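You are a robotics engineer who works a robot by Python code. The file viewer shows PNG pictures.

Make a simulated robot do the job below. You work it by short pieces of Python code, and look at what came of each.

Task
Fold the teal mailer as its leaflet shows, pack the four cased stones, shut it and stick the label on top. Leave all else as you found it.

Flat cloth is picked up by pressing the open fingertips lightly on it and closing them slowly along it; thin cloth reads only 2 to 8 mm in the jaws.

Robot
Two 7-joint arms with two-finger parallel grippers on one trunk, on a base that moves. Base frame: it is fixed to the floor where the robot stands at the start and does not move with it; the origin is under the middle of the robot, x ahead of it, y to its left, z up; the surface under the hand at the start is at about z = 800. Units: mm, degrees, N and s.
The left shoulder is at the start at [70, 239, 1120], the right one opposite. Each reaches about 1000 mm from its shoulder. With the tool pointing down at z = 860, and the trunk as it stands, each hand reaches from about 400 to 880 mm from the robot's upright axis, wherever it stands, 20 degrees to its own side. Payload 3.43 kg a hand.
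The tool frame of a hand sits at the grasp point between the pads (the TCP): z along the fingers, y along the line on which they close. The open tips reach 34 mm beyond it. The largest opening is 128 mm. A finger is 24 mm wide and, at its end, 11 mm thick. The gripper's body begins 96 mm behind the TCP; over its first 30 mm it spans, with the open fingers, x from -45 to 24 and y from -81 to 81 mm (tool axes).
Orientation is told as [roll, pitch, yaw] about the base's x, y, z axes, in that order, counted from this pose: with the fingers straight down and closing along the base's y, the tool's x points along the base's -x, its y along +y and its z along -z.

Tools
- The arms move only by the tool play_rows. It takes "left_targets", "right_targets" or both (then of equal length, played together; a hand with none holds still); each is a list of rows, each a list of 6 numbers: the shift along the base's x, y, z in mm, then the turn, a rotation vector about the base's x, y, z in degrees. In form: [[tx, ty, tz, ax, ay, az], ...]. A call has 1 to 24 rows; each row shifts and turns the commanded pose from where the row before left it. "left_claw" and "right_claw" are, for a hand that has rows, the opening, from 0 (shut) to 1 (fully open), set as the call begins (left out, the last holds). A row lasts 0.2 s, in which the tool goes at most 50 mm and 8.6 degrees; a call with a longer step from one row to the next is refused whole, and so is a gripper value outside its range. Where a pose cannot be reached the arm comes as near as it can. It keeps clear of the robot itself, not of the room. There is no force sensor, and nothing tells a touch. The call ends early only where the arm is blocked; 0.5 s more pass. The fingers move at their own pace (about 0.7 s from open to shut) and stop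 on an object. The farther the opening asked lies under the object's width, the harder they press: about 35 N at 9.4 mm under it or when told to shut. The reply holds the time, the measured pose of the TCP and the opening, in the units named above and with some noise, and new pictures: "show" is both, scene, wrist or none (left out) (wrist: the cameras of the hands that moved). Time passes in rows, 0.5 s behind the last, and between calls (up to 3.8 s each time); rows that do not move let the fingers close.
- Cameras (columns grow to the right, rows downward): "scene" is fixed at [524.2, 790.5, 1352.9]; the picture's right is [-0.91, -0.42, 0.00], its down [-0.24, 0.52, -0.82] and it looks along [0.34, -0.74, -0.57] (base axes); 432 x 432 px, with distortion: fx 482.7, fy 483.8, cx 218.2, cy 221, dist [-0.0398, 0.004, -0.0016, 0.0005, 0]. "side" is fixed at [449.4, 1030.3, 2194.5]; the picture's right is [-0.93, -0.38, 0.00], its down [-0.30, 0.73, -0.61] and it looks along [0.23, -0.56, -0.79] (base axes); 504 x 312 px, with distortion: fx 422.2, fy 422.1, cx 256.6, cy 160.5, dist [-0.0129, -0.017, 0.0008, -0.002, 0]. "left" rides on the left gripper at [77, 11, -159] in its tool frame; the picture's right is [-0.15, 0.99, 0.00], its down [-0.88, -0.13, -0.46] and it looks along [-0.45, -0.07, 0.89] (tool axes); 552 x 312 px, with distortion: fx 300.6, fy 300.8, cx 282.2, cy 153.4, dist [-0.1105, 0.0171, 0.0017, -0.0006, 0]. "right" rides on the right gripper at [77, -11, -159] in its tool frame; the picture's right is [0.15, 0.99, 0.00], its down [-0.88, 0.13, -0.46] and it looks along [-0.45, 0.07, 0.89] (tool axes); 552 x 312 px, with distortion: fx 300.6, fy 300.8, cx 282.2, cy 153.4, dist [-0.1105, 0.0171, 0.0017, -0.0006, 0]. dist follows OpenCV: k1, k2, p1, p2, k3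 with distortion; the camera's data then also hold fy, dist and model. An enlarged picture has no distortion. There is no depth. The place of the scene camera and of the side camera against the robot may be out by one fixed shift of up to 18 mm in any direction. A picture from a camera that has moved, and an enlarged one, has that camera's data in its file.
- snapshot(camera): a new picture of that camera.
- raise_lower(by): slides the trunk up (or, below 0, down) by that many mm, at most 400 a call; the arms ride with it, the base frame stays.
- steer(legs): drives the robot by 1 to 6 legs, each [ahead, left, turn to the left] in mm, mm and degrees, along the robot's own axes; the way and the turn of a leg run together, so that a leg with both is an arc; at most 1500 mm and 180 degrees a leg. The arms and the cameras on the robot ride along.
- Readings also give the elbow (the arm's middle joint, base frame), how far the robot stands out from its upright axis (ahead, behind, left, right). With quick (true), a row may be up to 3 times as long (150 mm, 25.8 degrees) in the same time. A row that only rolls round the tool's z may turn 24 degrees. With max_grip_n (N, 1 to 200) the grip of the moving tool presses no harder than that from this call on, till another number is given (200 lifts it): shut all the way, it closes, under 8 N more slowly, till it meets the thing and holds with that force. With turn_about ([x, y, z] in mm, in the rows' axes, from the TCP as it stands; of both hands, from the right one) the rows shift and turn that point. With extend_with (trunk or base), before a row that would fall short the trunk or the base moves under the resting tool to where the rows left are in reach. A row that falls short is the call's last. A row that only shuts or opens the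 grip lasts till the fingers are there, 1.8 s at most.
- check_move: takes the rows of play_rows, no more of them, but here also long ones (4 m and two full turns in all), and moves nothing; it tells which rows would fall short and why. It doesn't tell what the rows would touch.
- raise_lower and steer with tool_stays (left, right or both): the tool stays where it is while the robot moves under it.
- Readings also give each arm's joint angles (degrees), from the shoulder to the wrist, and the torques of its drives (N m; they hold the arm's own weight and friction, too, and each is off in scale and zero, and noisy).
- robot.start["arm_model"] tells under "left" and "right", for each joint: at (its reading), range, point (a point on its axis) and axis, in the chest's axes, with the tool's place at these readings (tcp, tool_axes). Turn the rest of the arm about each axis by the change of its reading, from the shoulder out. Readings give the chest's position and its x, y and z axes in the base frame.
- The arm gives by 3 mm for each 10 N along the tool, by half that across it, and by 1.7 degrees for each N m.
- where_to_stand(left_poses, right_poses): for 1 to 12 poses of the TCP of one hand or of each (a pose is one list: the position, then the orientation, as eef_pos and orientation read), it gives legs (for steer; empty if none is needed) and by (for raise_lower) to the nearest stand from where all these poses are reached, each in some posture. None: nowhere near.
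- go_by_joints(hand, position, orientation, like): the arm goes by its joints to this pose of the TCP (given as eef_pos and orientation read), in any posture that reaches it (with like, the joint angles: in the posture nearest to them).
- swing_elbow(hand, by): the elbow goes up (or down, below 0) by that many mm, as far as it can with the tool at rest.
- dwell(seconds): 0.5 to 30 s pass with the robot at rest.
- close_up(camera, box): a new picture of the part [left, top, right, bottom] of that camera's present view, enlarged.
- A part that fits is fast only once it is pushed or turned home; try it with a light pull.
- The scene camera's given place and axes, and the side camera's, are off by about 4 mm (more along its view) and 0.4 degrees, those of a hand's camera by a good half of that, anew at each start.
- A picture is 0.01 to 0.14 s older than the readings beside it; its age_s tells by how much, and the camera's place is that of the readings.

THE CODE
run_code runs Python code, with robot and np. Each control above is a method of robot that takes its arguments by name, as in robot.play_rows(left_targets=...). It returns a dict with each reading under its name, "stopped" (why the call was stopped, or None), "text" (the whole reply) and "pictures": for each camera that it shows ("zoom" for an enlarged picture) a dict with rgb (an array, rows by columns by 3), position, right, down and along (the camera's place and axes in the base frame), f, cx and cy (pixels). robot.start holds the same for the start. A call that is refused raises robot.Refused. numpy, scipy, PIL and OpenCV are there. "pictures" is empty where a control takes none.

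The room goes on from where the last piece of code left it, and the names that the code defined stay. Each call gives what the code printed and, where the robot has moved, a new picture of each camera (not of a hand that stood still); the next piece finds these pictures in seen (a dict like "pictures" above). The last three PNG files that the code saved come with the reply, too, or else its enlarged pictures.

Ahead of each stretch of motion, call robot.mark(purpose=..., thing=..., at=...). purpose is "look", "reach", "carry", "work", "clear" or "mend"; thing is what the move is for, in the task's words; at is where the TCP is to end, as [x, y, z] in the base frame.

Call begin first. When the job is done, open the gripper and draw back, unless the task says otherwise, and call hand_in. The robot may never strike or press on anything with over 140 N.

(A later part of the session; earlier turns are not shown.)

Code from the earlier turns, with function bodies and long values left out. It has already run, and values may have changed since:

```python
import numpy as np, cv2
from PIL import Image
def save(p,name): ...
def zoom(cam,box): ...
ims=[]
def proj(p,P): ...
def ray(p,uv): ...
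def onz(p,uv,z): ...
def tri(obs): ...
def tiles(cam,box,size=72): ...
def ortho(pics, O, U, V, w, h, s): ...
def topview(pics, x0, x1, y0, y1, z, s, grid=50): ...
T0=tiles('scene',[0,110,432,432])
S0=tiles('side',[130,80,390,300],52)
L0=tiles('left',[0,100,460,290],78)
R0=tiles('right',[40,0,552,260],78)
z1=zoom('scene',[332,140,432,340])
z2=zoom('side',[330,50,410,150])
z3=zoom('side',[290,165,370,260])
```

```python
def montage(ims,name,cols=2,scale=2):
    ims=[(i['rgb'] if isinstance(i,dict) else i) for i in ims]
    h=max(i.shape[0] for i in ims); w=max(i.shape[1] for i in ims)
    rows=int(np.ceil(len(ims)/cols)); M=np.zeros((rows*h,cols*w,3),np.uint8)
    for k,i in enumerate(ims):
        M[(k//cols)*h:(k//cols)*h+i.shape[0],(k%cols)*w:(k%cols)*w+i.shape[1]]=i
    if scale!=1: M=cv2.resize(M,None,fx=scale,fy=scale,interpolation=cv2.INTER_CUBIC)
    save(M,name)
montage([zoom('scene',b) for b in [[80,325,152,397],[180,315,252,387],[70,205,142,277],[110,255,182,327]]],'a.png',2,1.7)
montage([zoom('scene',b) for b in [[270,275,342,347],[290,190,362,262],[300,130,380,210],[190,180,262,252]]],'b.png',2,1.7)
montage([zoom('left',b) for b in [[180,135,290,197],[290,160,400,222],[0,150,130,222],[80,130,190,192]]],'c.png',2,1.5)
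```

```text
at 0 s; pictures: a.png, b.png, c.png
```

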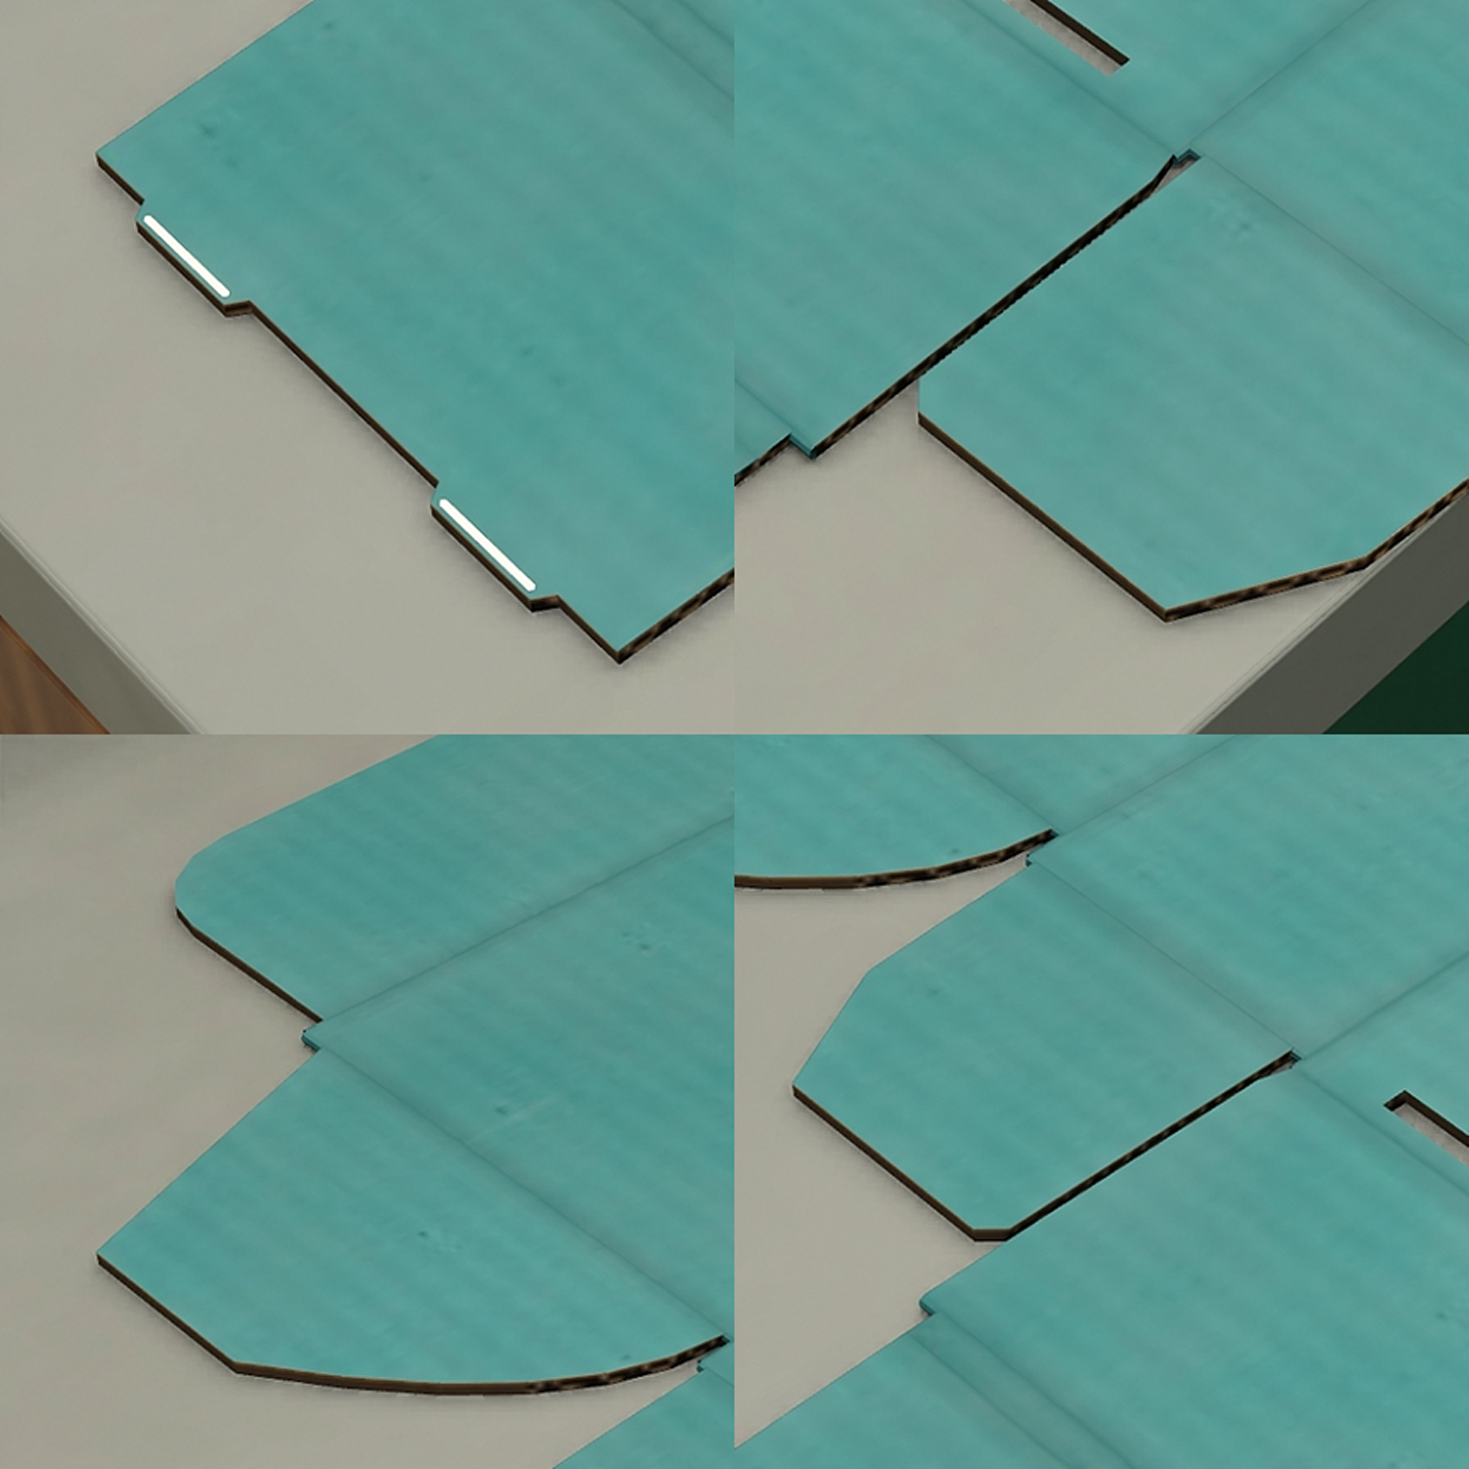

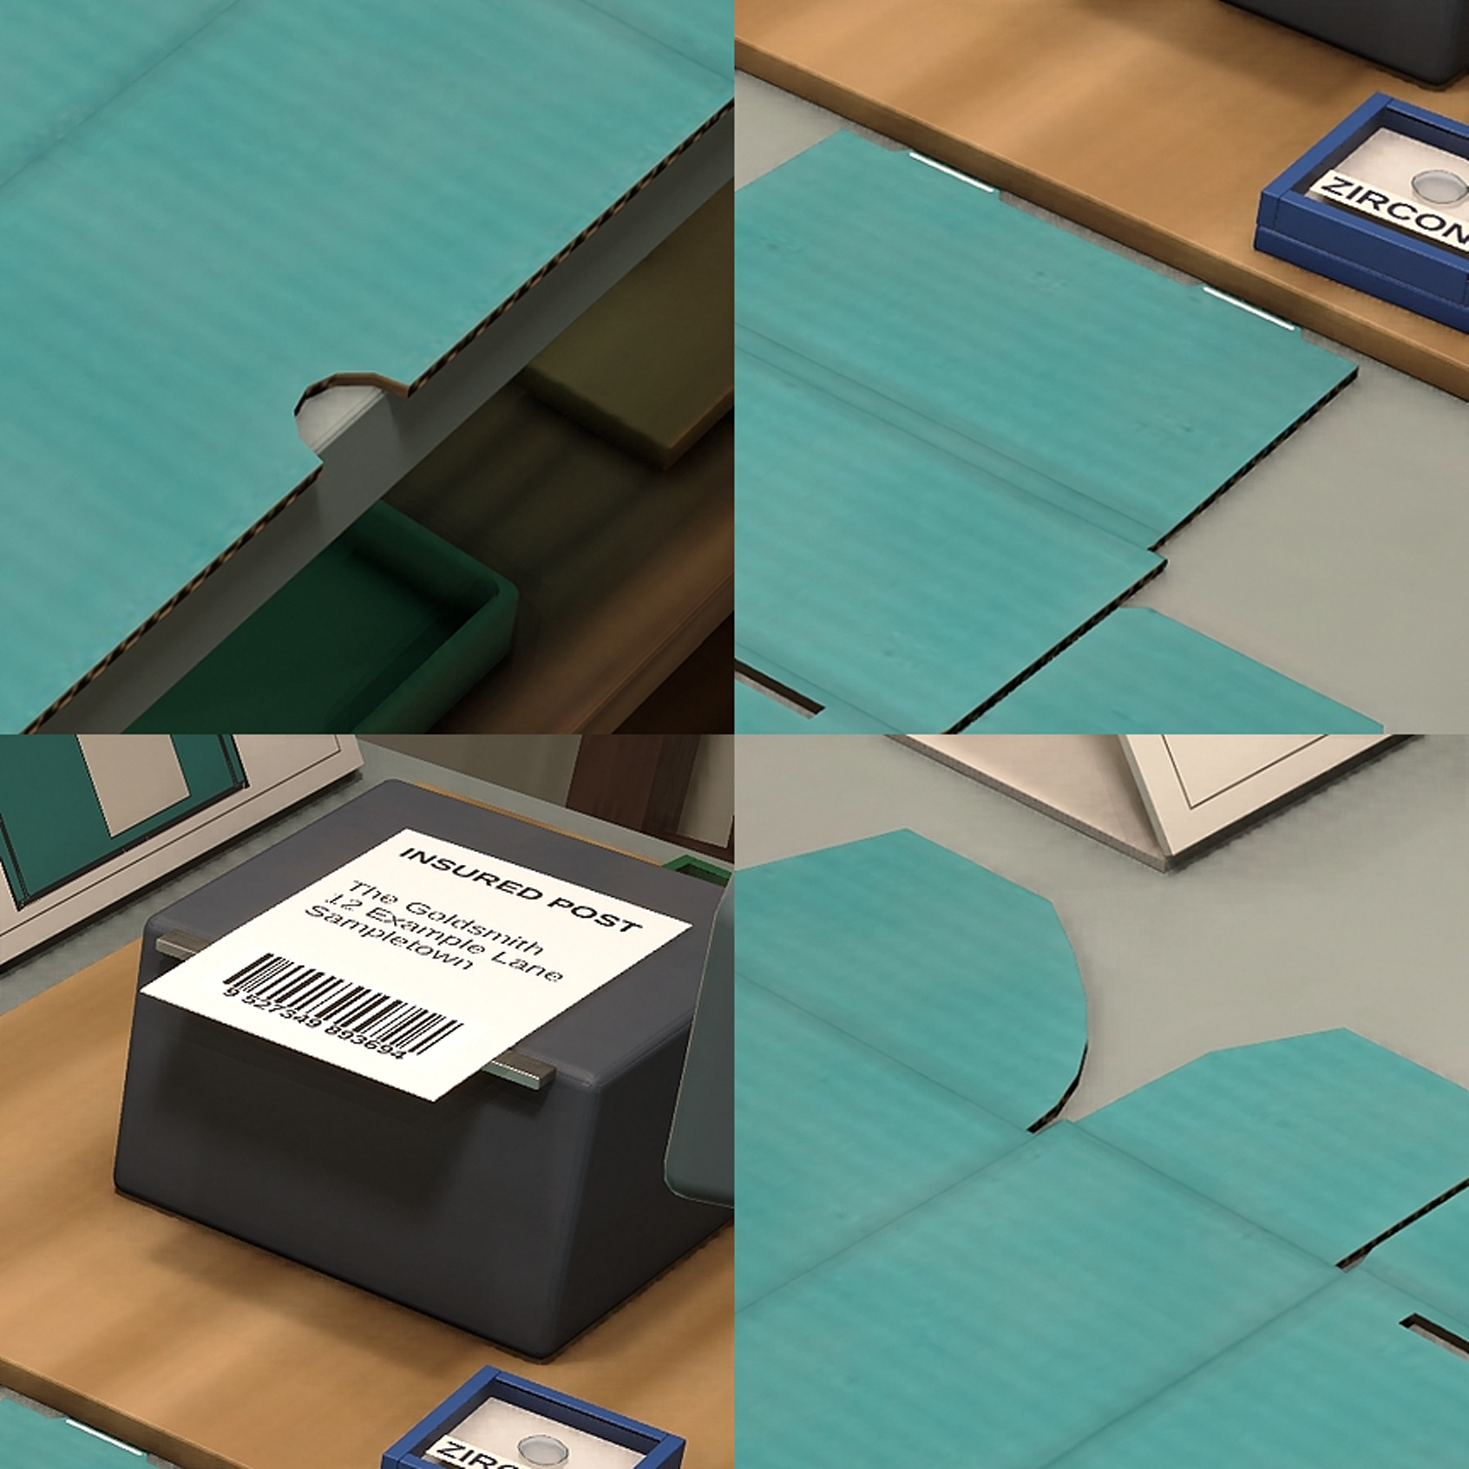

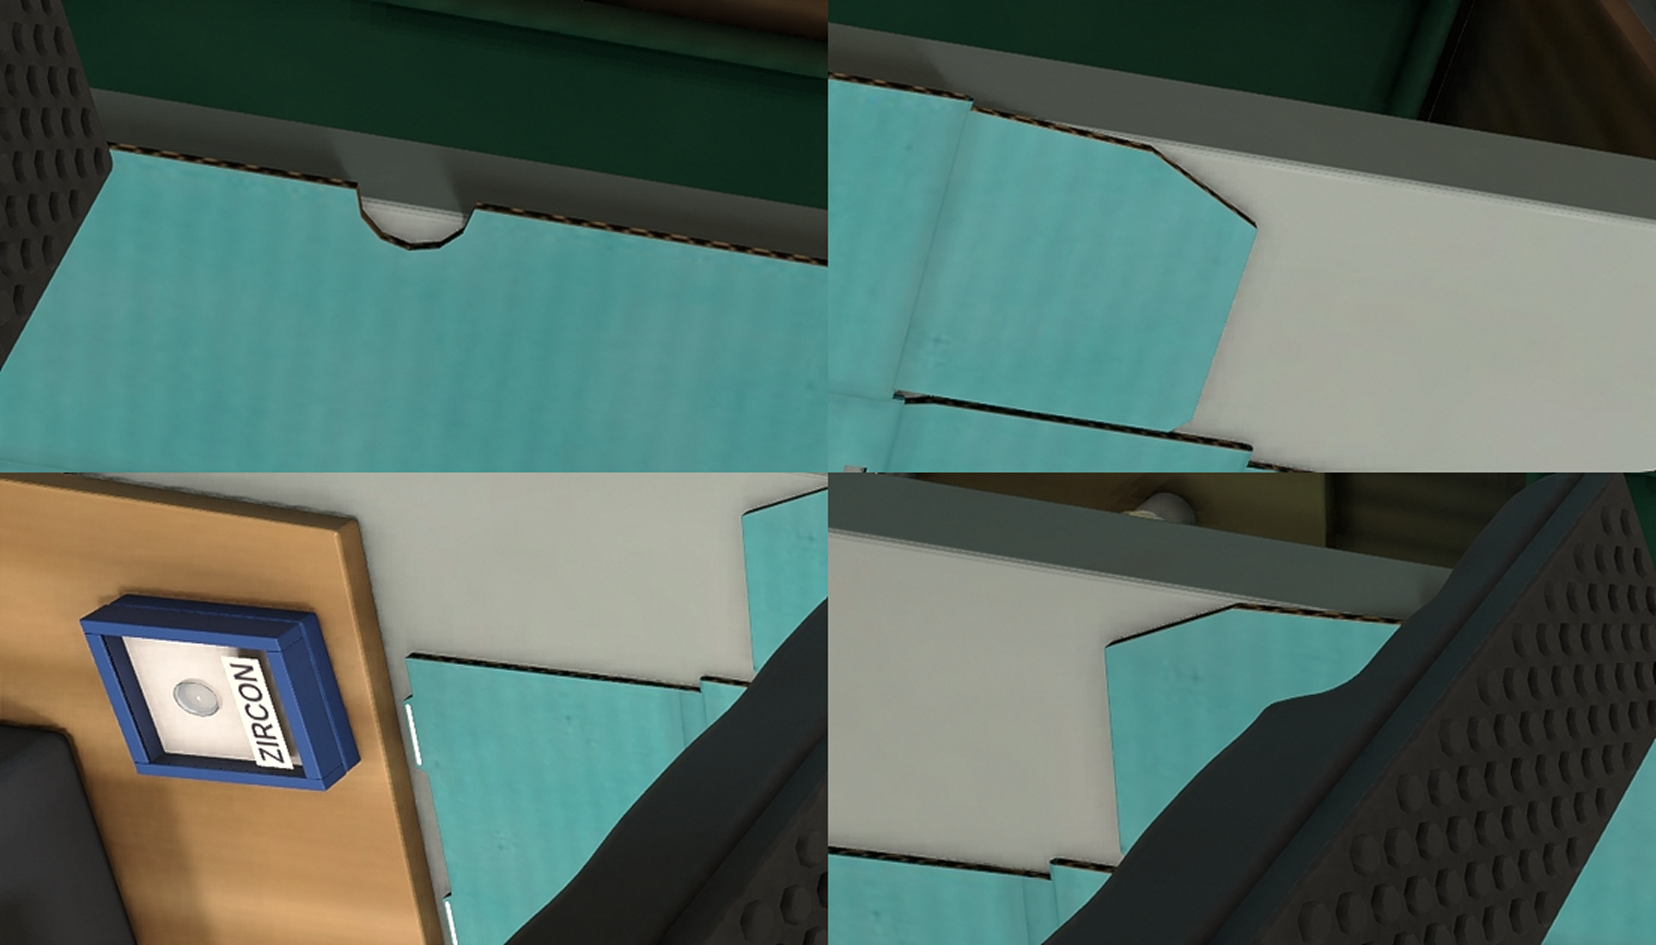

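```python
def frame(ang,o):
    a=np.radians(ang); return np.array([o[0],o[1],0.]),np.array([np.cos(a),np.sin(a),0]),np.array([-np.sin(a),np.cos(a),0])
def boxview(pics,F,u0,u1,v0,v1,z,s,grid=20):
    O,U,V=F
    img=ortho(pics,O+U*u1+V*v1+np.array([0,0,z]),-V,-U,v1-v0,u1-u0,s)
    if grid:
        us=range(int(np.ceil(u0/grid))*grid,int(u1),grid); vs=range(int(np.ceil(v0/grid))*grid,int(v1),grid)
        for x in us:
            r=int(round((u1-x)*s)); cv2.putText(img,str(x),(2,r+4),0,0.4,(255,255,0),1)
            for y in vs: cv2.drawMarker(img,(int(round((v1-y)*s)),r),(255,0,0),0,3,1)
        for y in vs:
            c=int(round((v1-y)*s)); cv2.putText(img,str(y),(c-12,12),0,0.4,(255,255,0),1)
    return img
F0=frame(-19.0,(755,206))
save(boxview(T0,F0,-160,380,-290,290,800,3),'a.png')
```

```text
at 0 s; pictures: a.png
```

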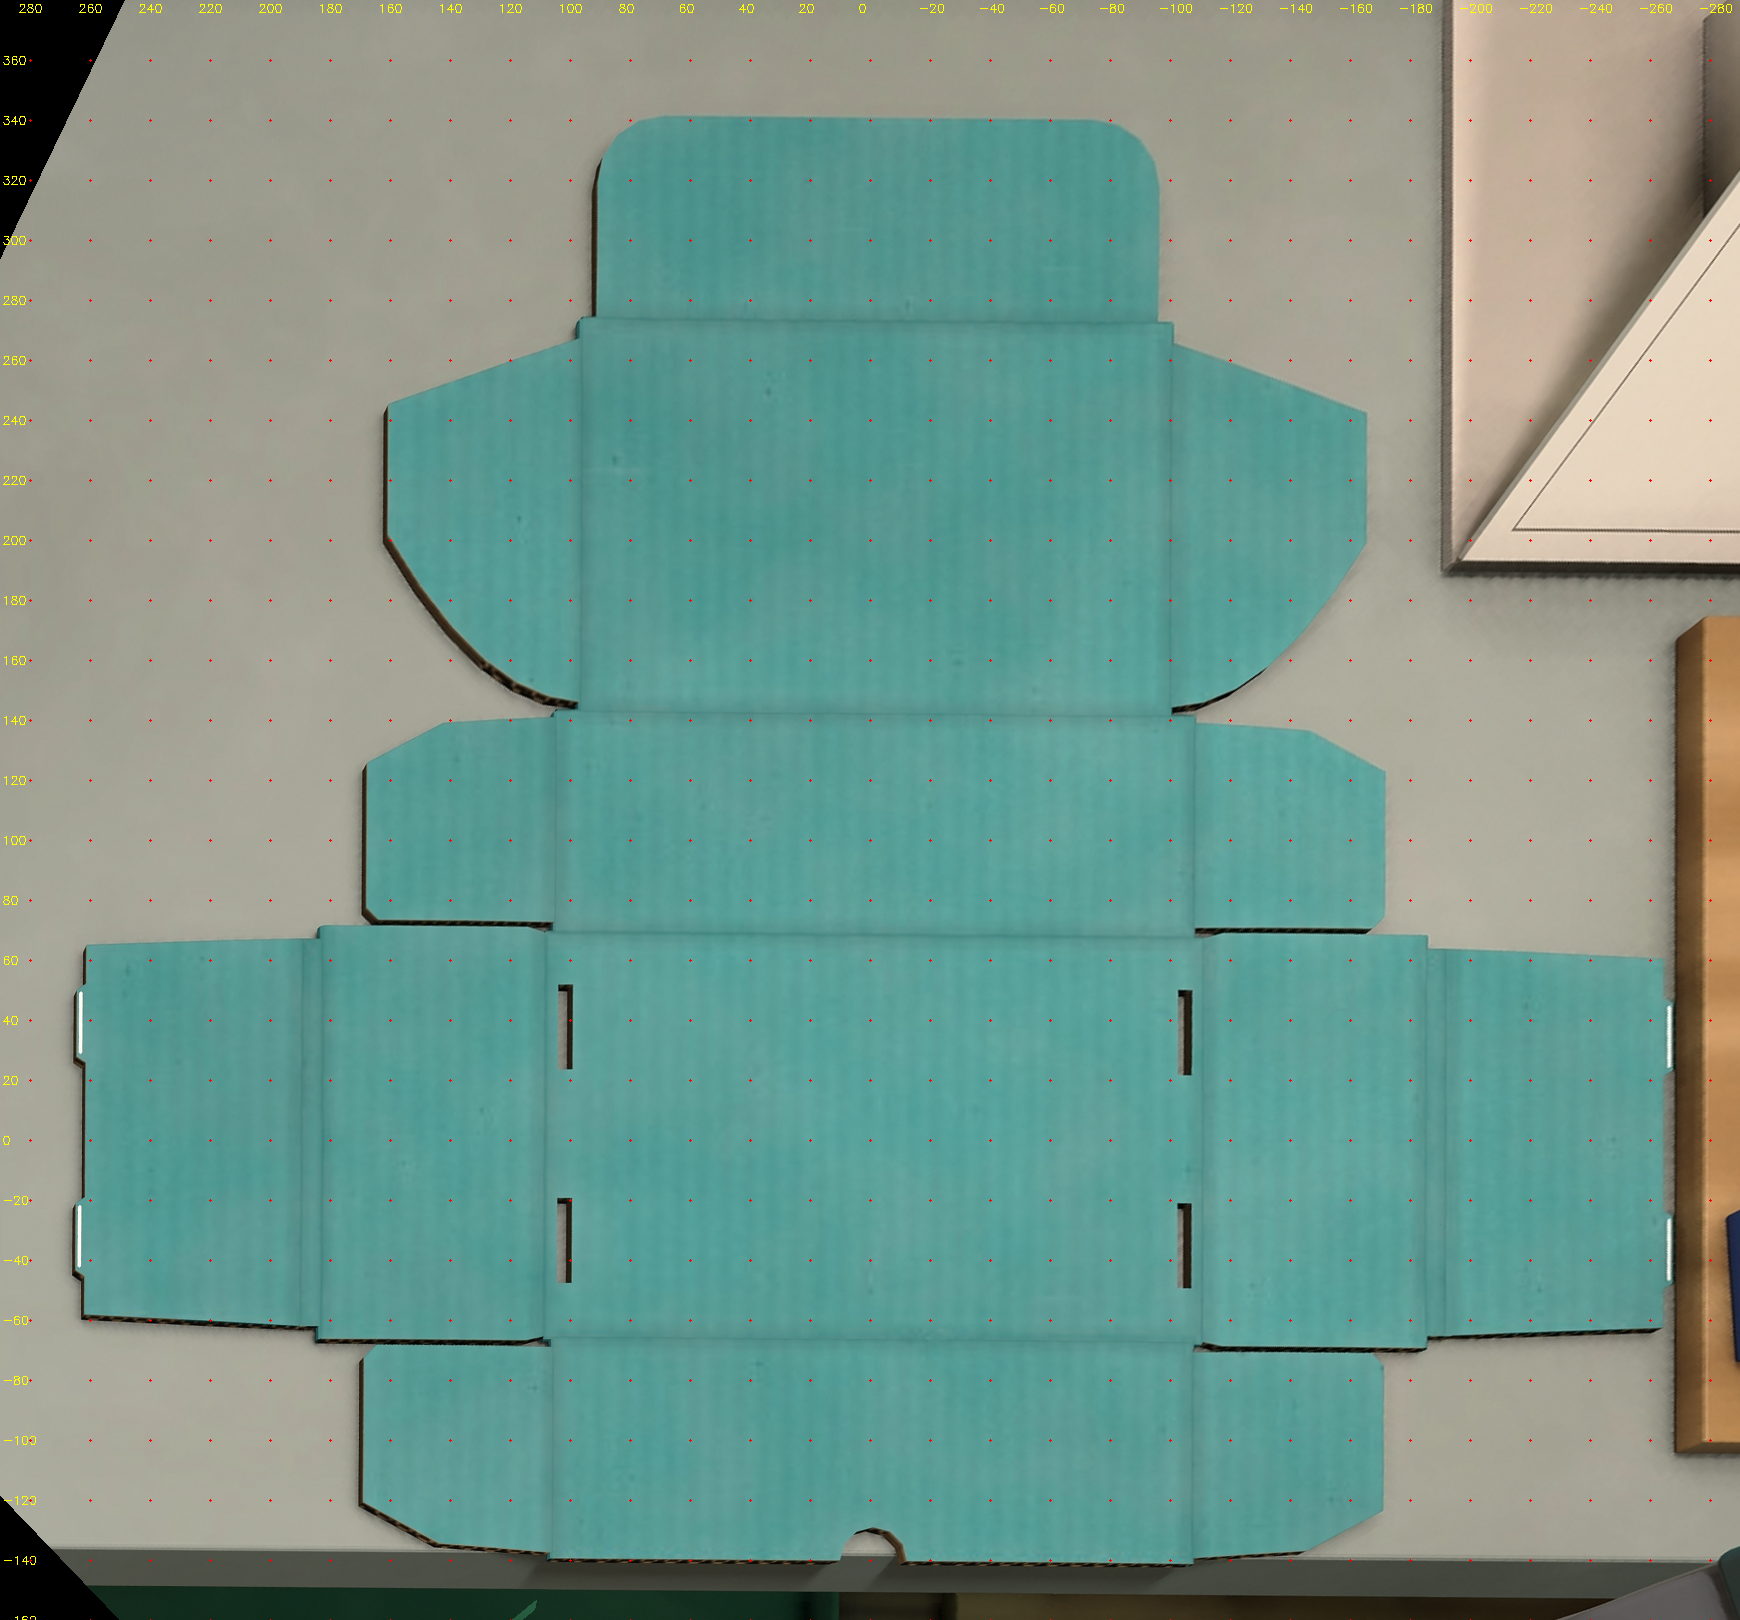

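```python
save(boxview(S0,F0,-160,380,-290,290,800,3),'a.png')
save(boxview(L0,F0,-160,80,-290,290,800,3),'b.png')
save(boxview(R0,F0,-160,80,-290,290,800,3),'c.png')
```

```text
at 0 s; pictures: a.png, b.png, c.png
```

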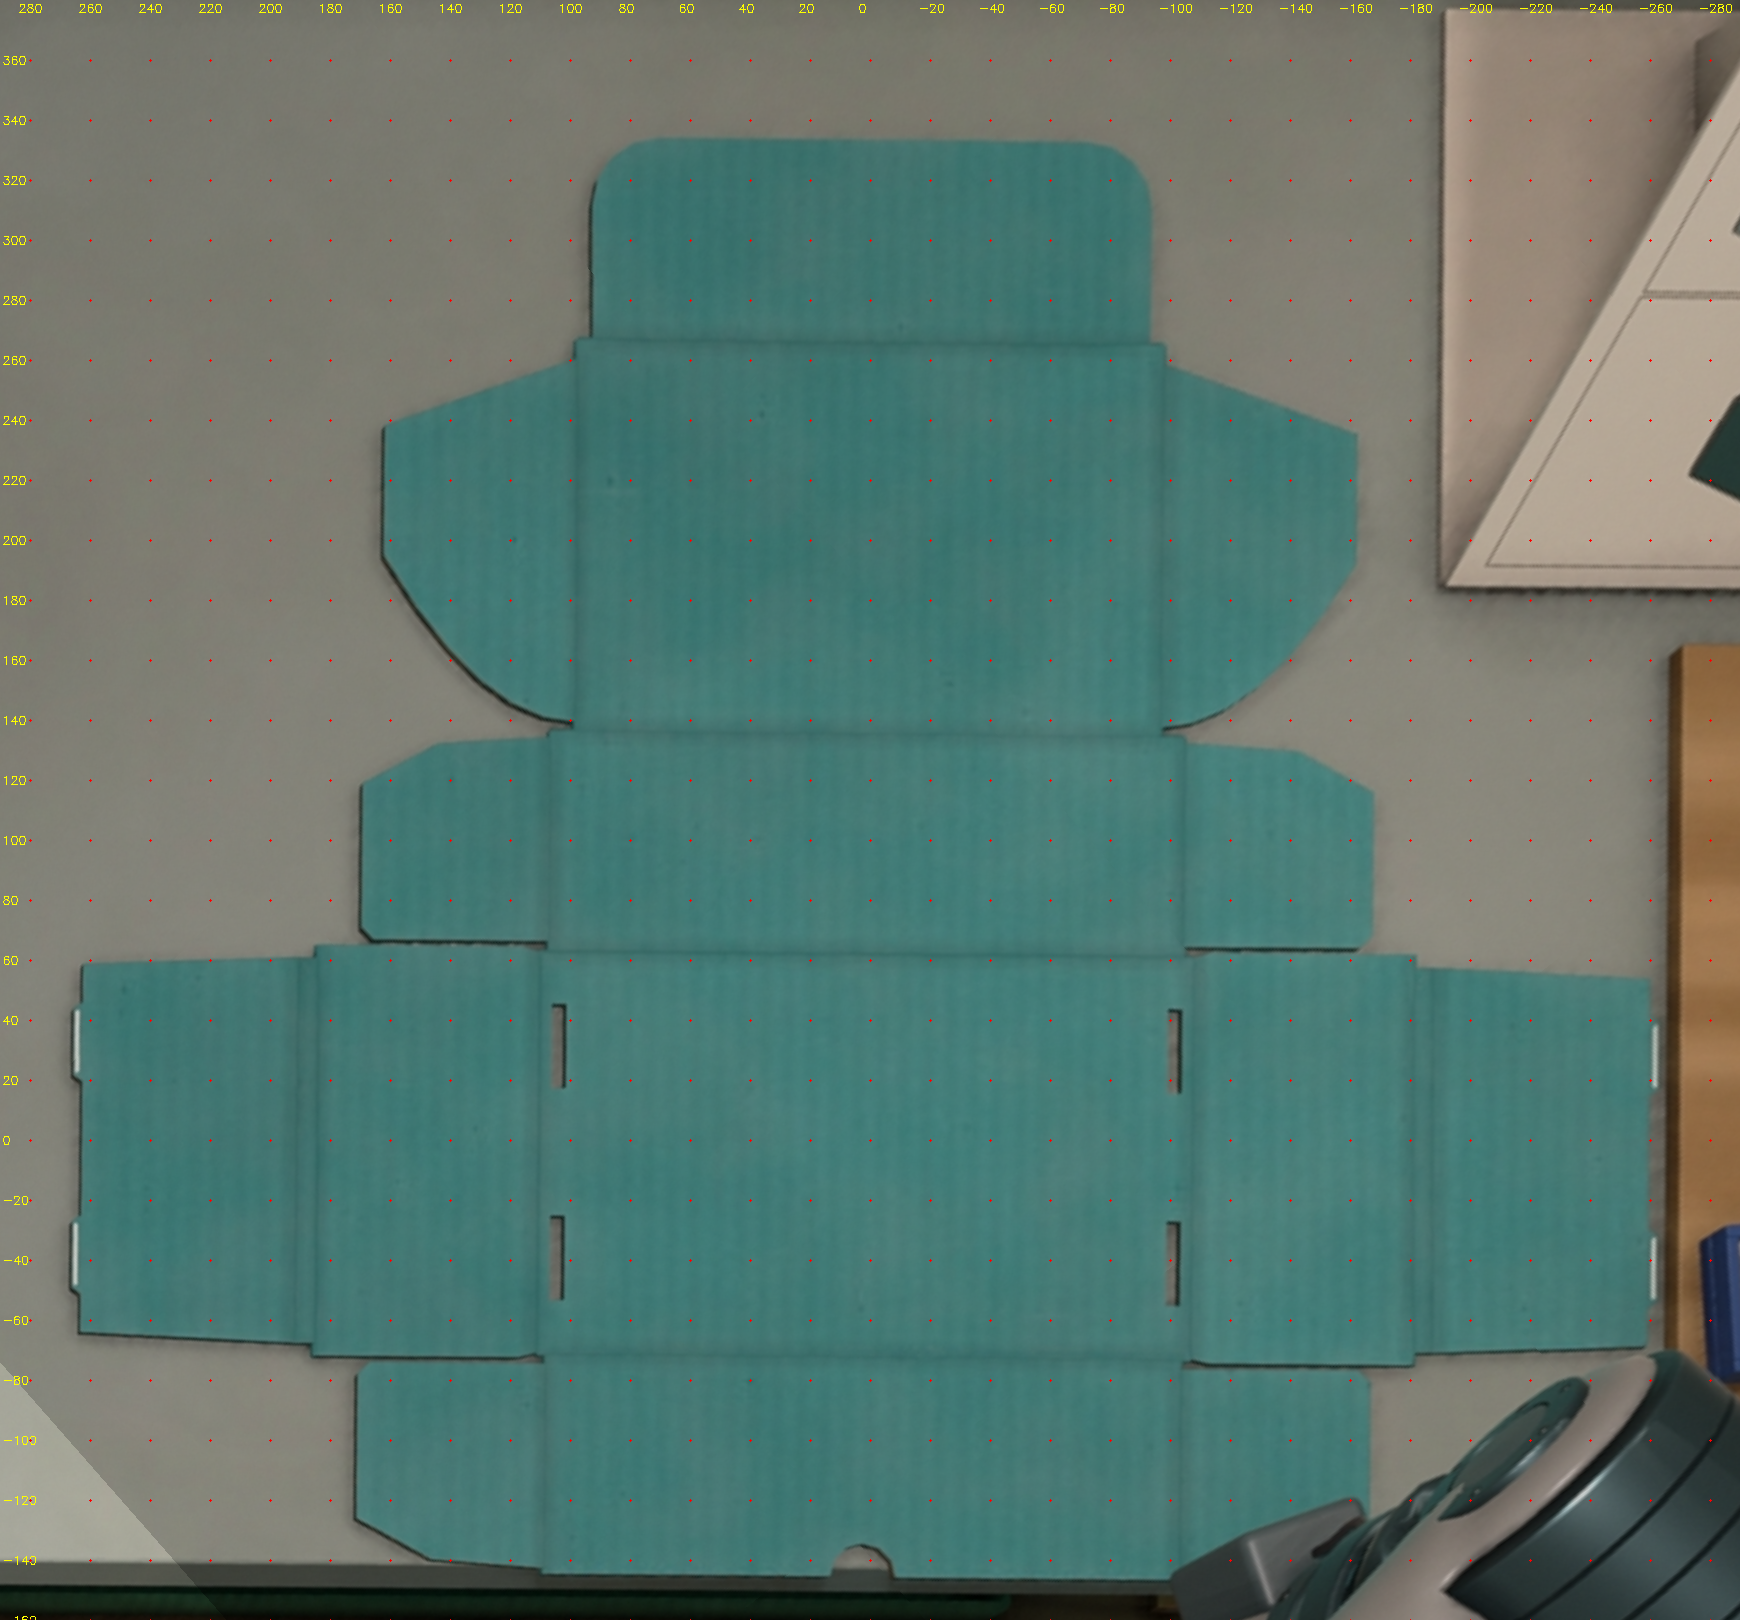

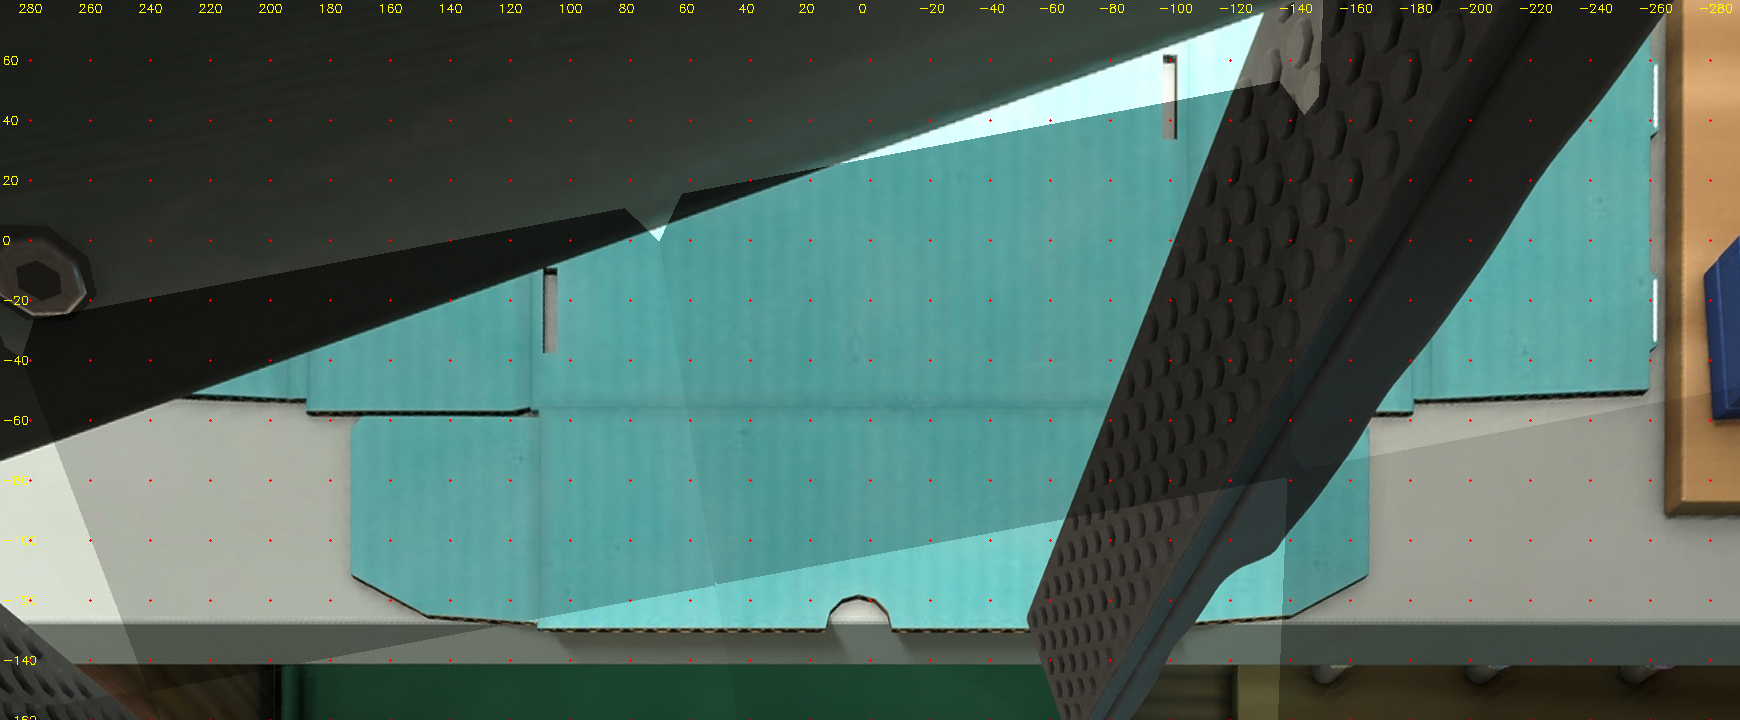

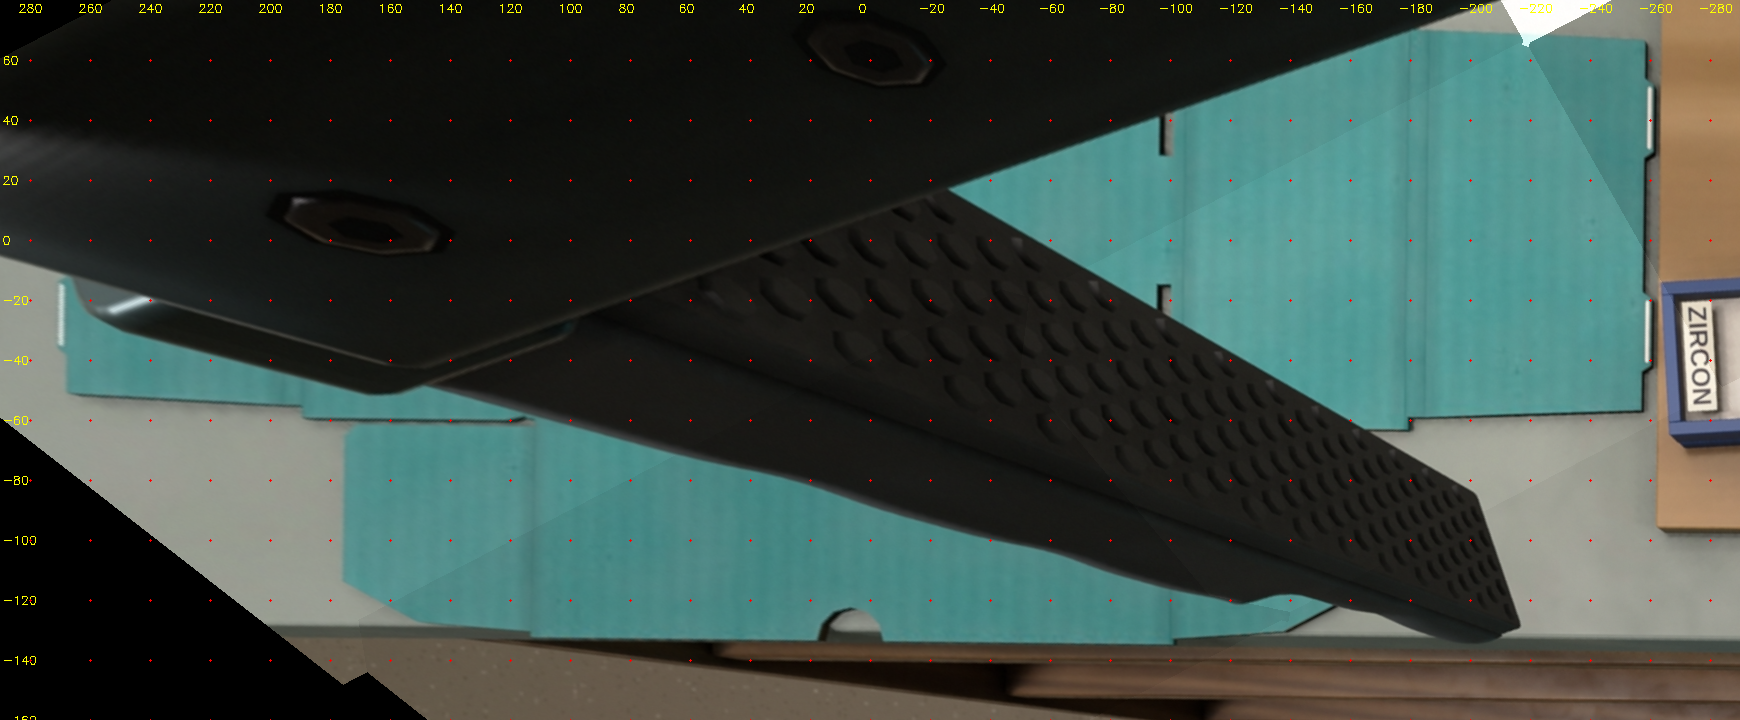

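```python
from scipy.spatial.transform import Rotation as Rot
R0m=np.diag([-1.,1,-1])
def ori2R(o): return Rot.from_euler('xyz',o,degrees=True).as_matrix()@R0m
def R2ori(R): return Rot.from_matrix(R@R0m).as_euler('xyz',degrees=True)
st=robot.start
def pose(r,h): return np.array(r[h+'_eef_pos'],float),ori2R(r[h+'_orientation'])
Lfull=tiles('left',[0,0,552,312],104)
p,R=pose(st,'left')
def gridimg(img,a0,b0,sa,sb,s,step=10):
    H,W=img.shape[:2]
    for k in range(-400,400,step):
        c=int(round((k-a0)*sa*s)); r=int(round((k-b0)*sb*s))
        if 0<=c<W: cv2.putText(img,str(k),(c-10,12),0,0.35,(255,255,0),1)
        if 0<=r<H: cv2.putText(img,str(k),(2,r+4),0,0.35,(255,255,0),1)
        for j in range(-400,400,step):
            r2=int(round((j-b0)*sb*s))
            if 0<=c<W and 0<=r2<H: cv2.drawMarker(img,(c,r2),(255,0,0),0,3,1)
    return img
def gam(img,g=0.5): return (255*(img/255.)**g).astype(np.uint8)
img=ortho(Lfull,p+R@[12,-110,-110],R[:,1],R[:,2],220,160,6)
save(gridimg(gam(img),-110,-110,1,1,6),'a.png')
Th=tiles('scene',[350,0,432,350])
img=ortho(Th,p+R@[-70,75,-220],R[:,0],R[:,2],140,290,4)
img2=ortho(Th,p+R@[-70,64,-220],R[:,0],R[:,2],140,290,4)
save(np.hstack([gridimg(gam(img,.7),-70,-220,1,1,4),gridimg(gam(img2,.7),-70,-220,1,1,4)]),'b.png')
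montage([zoom('side',b) for b in [[340,20,504,130],[290,160,504,312],[400,100,504,312],[330,40,420,140]]],'c.png',2,1.6)
```

```text
at 0 s; pictures: a.png, b.png, c.png
```

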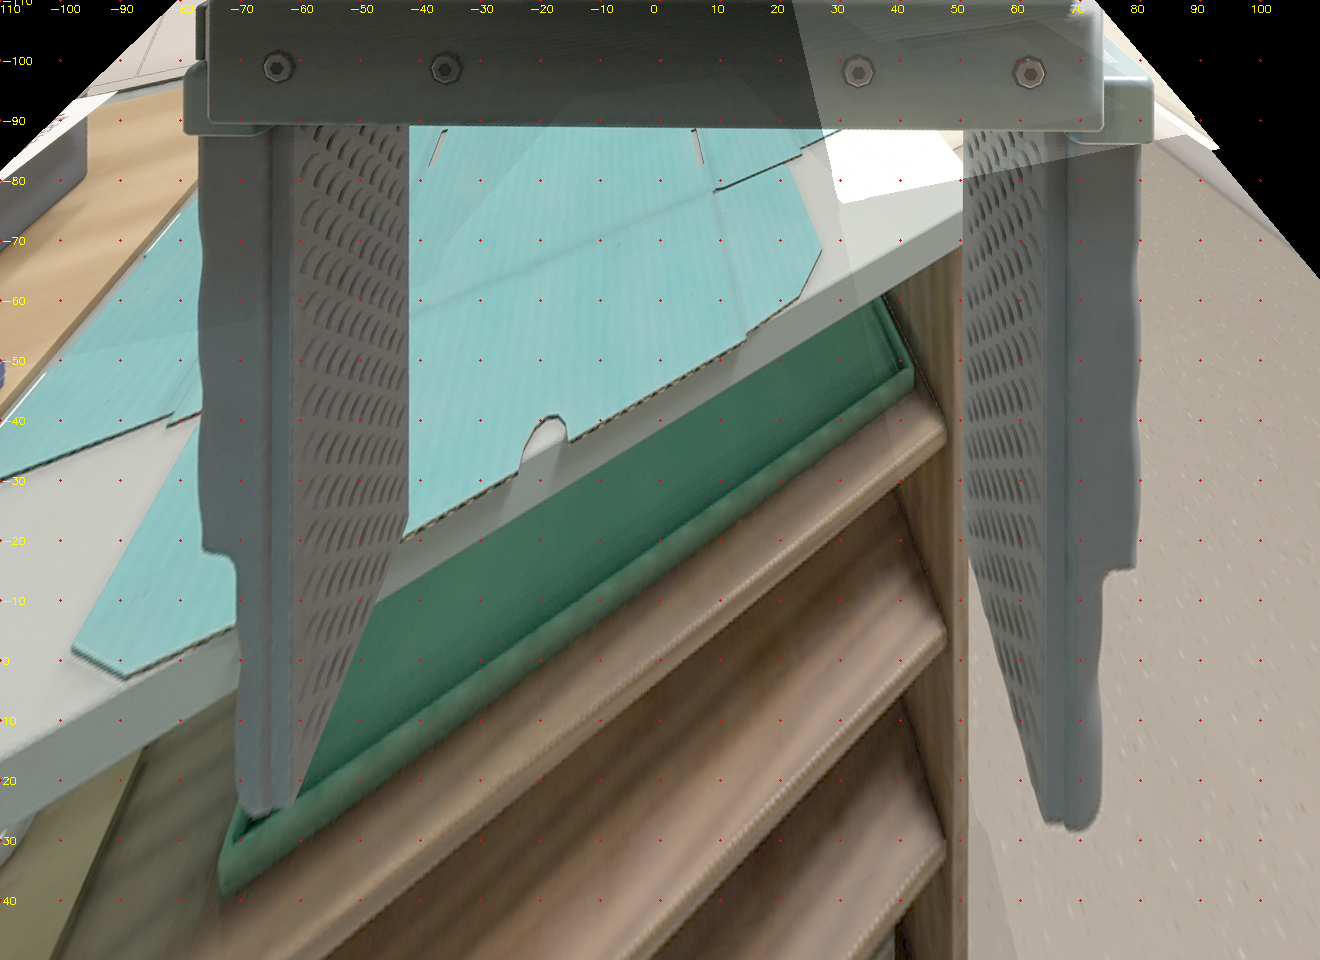

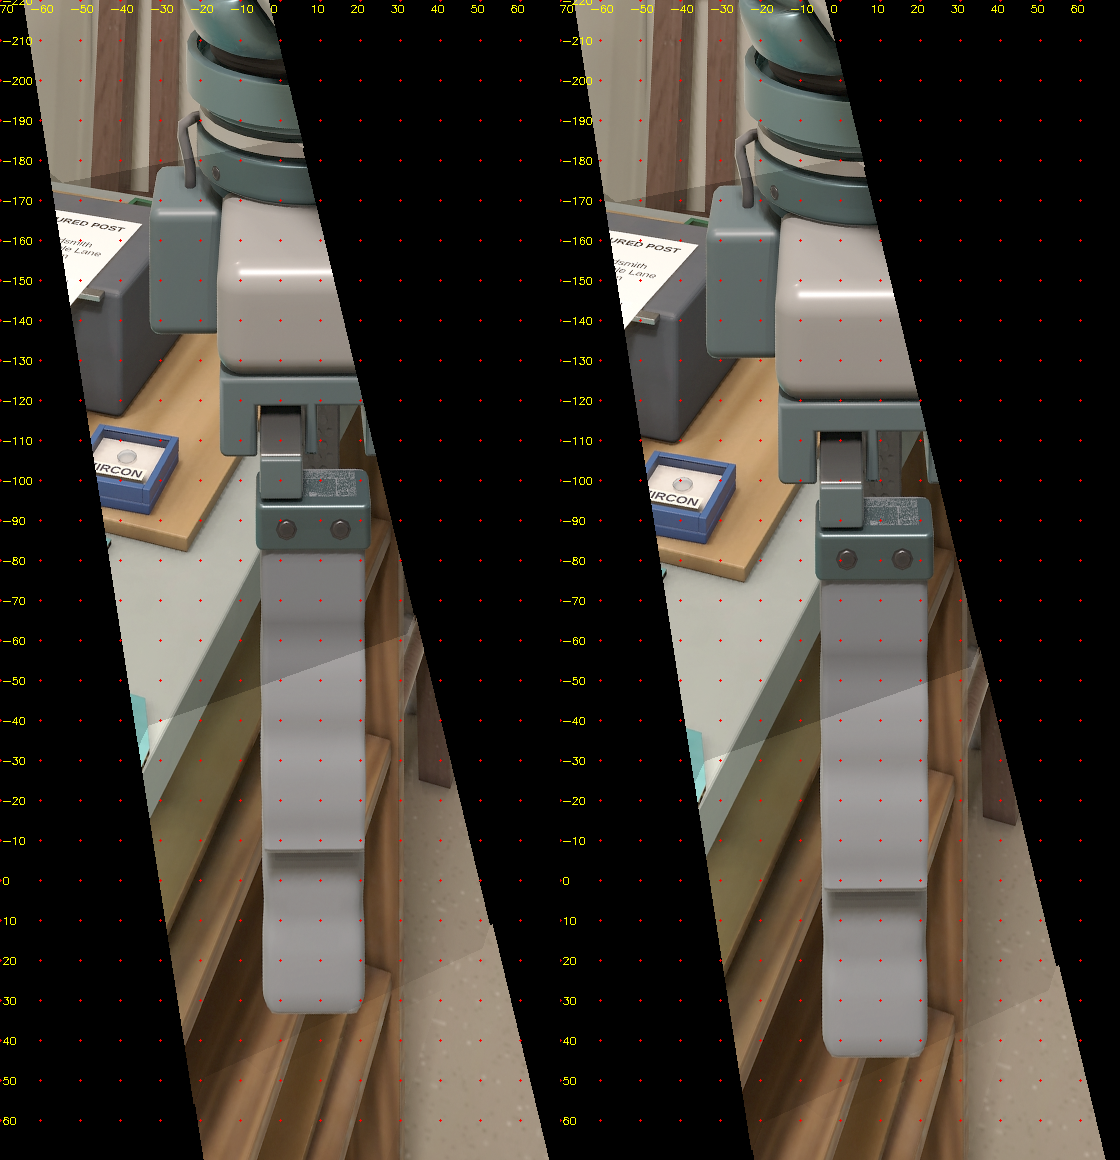

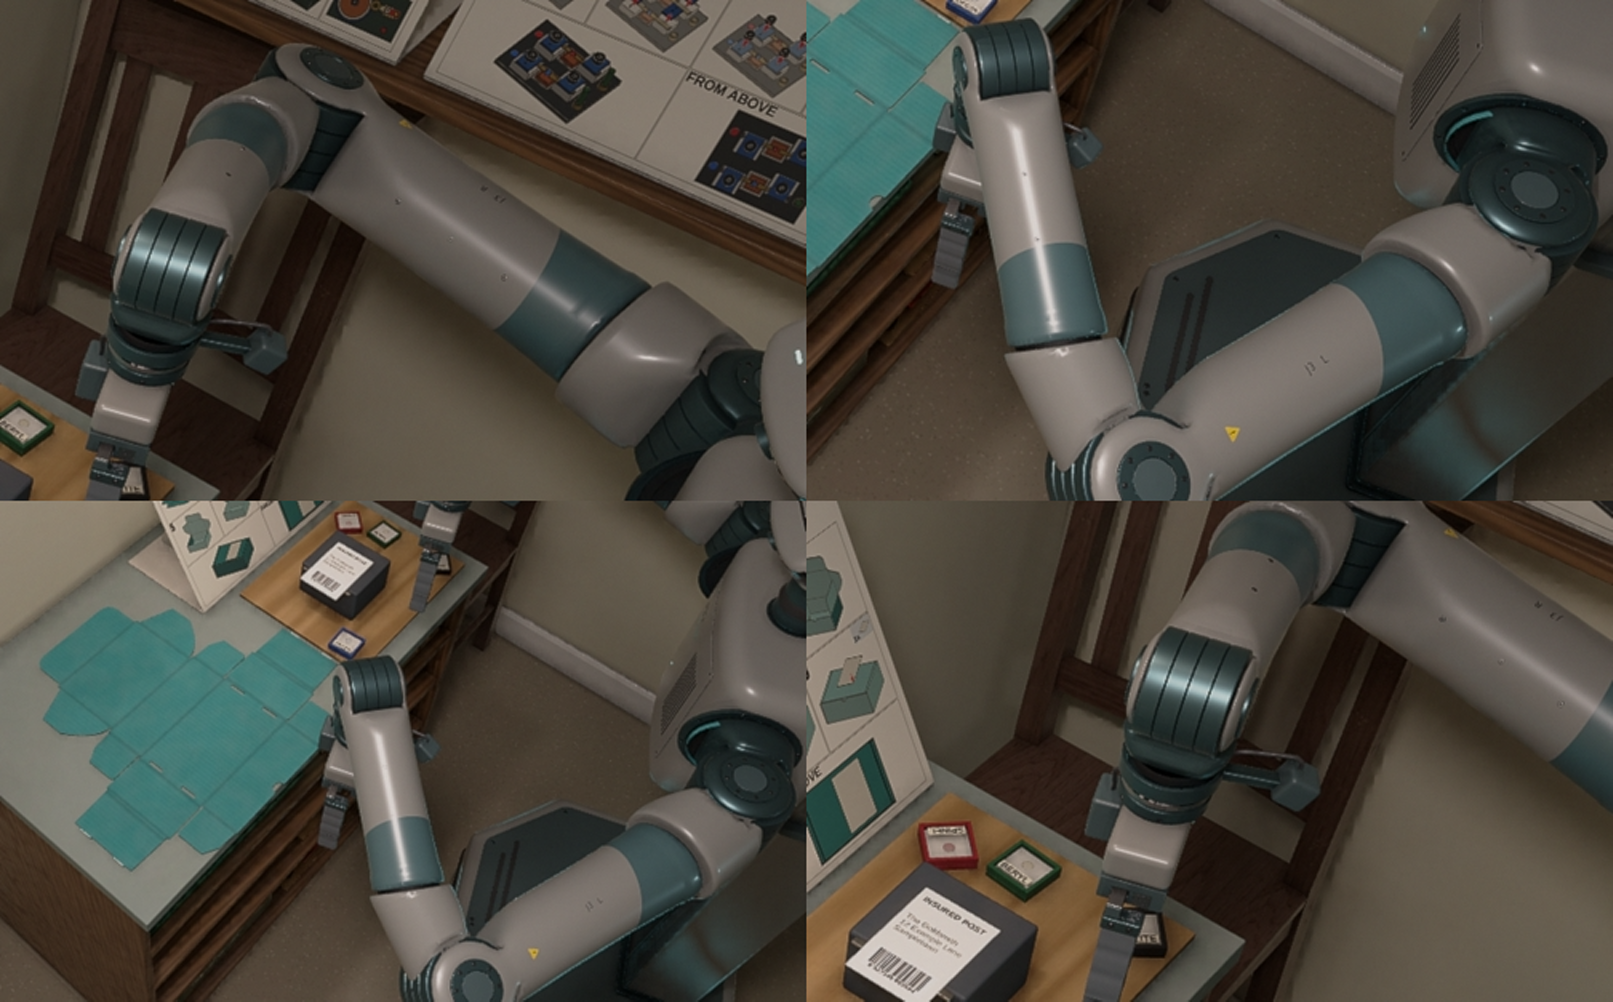

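```python
from scipy.optimize import least_squares
picks={'scene':{1:(85,1315),2:(87,946),3:(318,1339),4:(321,927),5:(363,1502),6:(436,1543),7:(550,1558),8:(1192,1563),9:(1383,1510),10:(1427,1348),11:(1662,1328),12:(1664,959),13:(1427,936),14:(1385,771),15:(1366,412),16:(388,405),17:(367,764),18:(1173,323)},
'side':{1:(80,1332),2:(83,965),3:(313,1356),4:(316,946),5:(356,1519),6:(430,1559),7:(543,1573),10:(1414,1365),11:(1646,1347),12:(1649,980),13:(1416,956),14:(1374,792),15:(1357,434),16:(385,427),17:(362,785),18:(1165,344)},
'left':{3:(307,411),5:(351,575),6:(427,615),7:(538,628),9:(1367,574),10:(1413,411),11:(1647,389)},
'right':{1:(68,394),3:(303,418),5:(344,581),6:(418,621),7:(531,636),8:(1173,643),10:(1409,430),11:(1642,411),12:(1646,41)}}
OBS=[]  # (cam, campos, camR, dir_in_cam, key, handpose or None)
def camR(p): 
    M=np.stack([p['right'],p['down'],p['along']],1); u,s,vt=np.linalg.svd(M); return u@vt
def addobs(cam,p,Pw,key,hp=None):
    d=camR(p).T@(np.asarray(Pw,float)-p['position']); OBS.append((cam,np.array(p['position']),camR(p),d/d[2],key,hp))
for cam,pk in picks.items():
    for k,(c,r) in pk.items():
        u=(380 if cam in('scene','side') else 80)-r/3; v=290-c/3
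        addobs(cam,st['pictures'][cam],F0[0]+u*F0[1]+v*F0[2]+[0,0,800],('b0',k))
p,R=pose(st,'left')
addobs('scene',st['pictures']['scene'],p+R@[8.3,75,33],('tip','+'),(p,R))
CAMS=['scene','side','left','right']
def bundle(extra=None,verbose=True):
    keys=sorted(set(o[4] for o in OBS),key=str)
    X0={}
    for k in keys:
        o=[o for o in OBS if o[4]==k][0]
        if o[5] is None:
            d=o[2]@o[3]; X0[k]=o[1]+d*(803-o[1][2])/d[2]
        else: X0[k]=np.array(FEAT[k][0],float)
    x0=np.concatenate([np.zeros(24+3),[803.]]+[X0[k] for k in keys])
    def res(x):
        r=[]; C={c:x[6*i:6*i+6] for i,c in enumerate(CAMS)}; sh=x[24:27]; zt=x[27]
        X={k:x[28+3*i:31+3*i] for i,k in enumerate(keys)}
        dR={c:Rot.from_rotvec(np.radians(C[c][3:])).as_matrix() for c in CAMS}
        for cam,cp,cR,d,k,hp in OBS:
            pos=cp+cR@C[cam][:3]+(sh if cam in('scene','side') else 0)
            P=X[k] if hp is None else hp[0]+hp[1]@X[k]
            q=(cR@dR[cam]).T@(P-pos); r+=list((q[:2]/q[2]-d[:2])*q[2]/(0.4 if hp is None else 0.7))
        for c in CAMS:
            s=1 if c in('scene','side') else .6
            r+=list(C[c][:3]/(np.array([2.5,2.5,4])*s))+list(C[c][3:]/(0.25*s))
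        r+=list(sh/10); r.append((zt-802.7)/ZSIG)
        for k in keys:
            if k[0][0]=='b' : r.append((X[k][2]-zt)/0.1)
            if k in FEAT: r+=list((X[k]-FEAT[k][0])/FEAT[k][1])
        return np.array(r)
    s=least_squares(res,x0); x=s.x
    global CAL,PTS
    CAL={c:(x[6*i:6*i+3],Rot.from_rotvec(np.radians(x[6*i+3:6*i+6])).as_matrix(),(x[24:27] if c in('scene','side') else np.zeros(3))) for i,c in enumerate(CAMS)}
    PTS={k:x[28+3*i:31+3*i] for i,k in enumerate(keys)}
    if verbose:
        np.set_printoptions(precision=2,suppress=True,linewidth=150)
        print('cost',s.cost,'n',len(OBS)); print(x[:24].reshape(4,6)); print('shift',x[24:27],'zt',x[27])
    return s
ZSIG=5
FEAT={('tip','+'):(np.array([0,73.,33.5]),np.array([.5,1.5,1]))}
s=bundle()
for k,v in PTS.items(): print(k,v)
def fix(p,cam):
    q=dict(p); cR=camR(p); t,dR,sh=CAL[cam]; q['position']=p['position']+cR@t+sh; M=cR@dR
    q['right'],q['down'],q['along']=M[:,0],M[:,1],M[:,2]; return q
```

```text
cost 10.66179704137629 n 51
[[ 0.21  0.71 -0.06  0.15 -0.11  0.07]
 [-0.53 -0.88  0.67  0.11 -0.13 -0.04]
 [-0.46 -1.02 -1.34  0.09 -0.01  0.34]
 [-0.06  1.22  0.61 -0.06  0.01 -0.19]]
shift [ 7.12 -4.7  -3.91] zt 802.9558706511765
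('b0', 1) [790.71 471.26 802.96]
('b0', 10) [636.85  55.8  802.95]
('b0', 11) [617.85 -19.26 802.96]
('b0', 12) [732.95 -59.95 802.96]
('b0', 13) [765.49  11.02 802.95]
('b0', 14) [821.56   6.39 802.96]
('b0', 15) [936.   -26.89 802.95]
('b0', 16) [1042.8   278.05  802.96]
('b0', 17) [932.62 323.7  802.96]
('b0', 18) [984.78  23.73 802.95]
('b0', 2) [905.84 430.75 802.96]
('b0', 3) [758.31 400.73 802.94]
('b0', 4) [886.77 355.57 802.96]
('b0', 5) [702.5  404.78 802.97]
('b0', 6) [681.95 385.83 802.94]
('b0', 7) [665.31 352.14 802.96]
('b0', 8) [594.93 152.38 802.95]
('b0', 9) [591.09  87.65 802.96]
('tip', '+') [ 0.02 73.28 33.62]
at 0 s; pictures: none, as the robot has not moved
```

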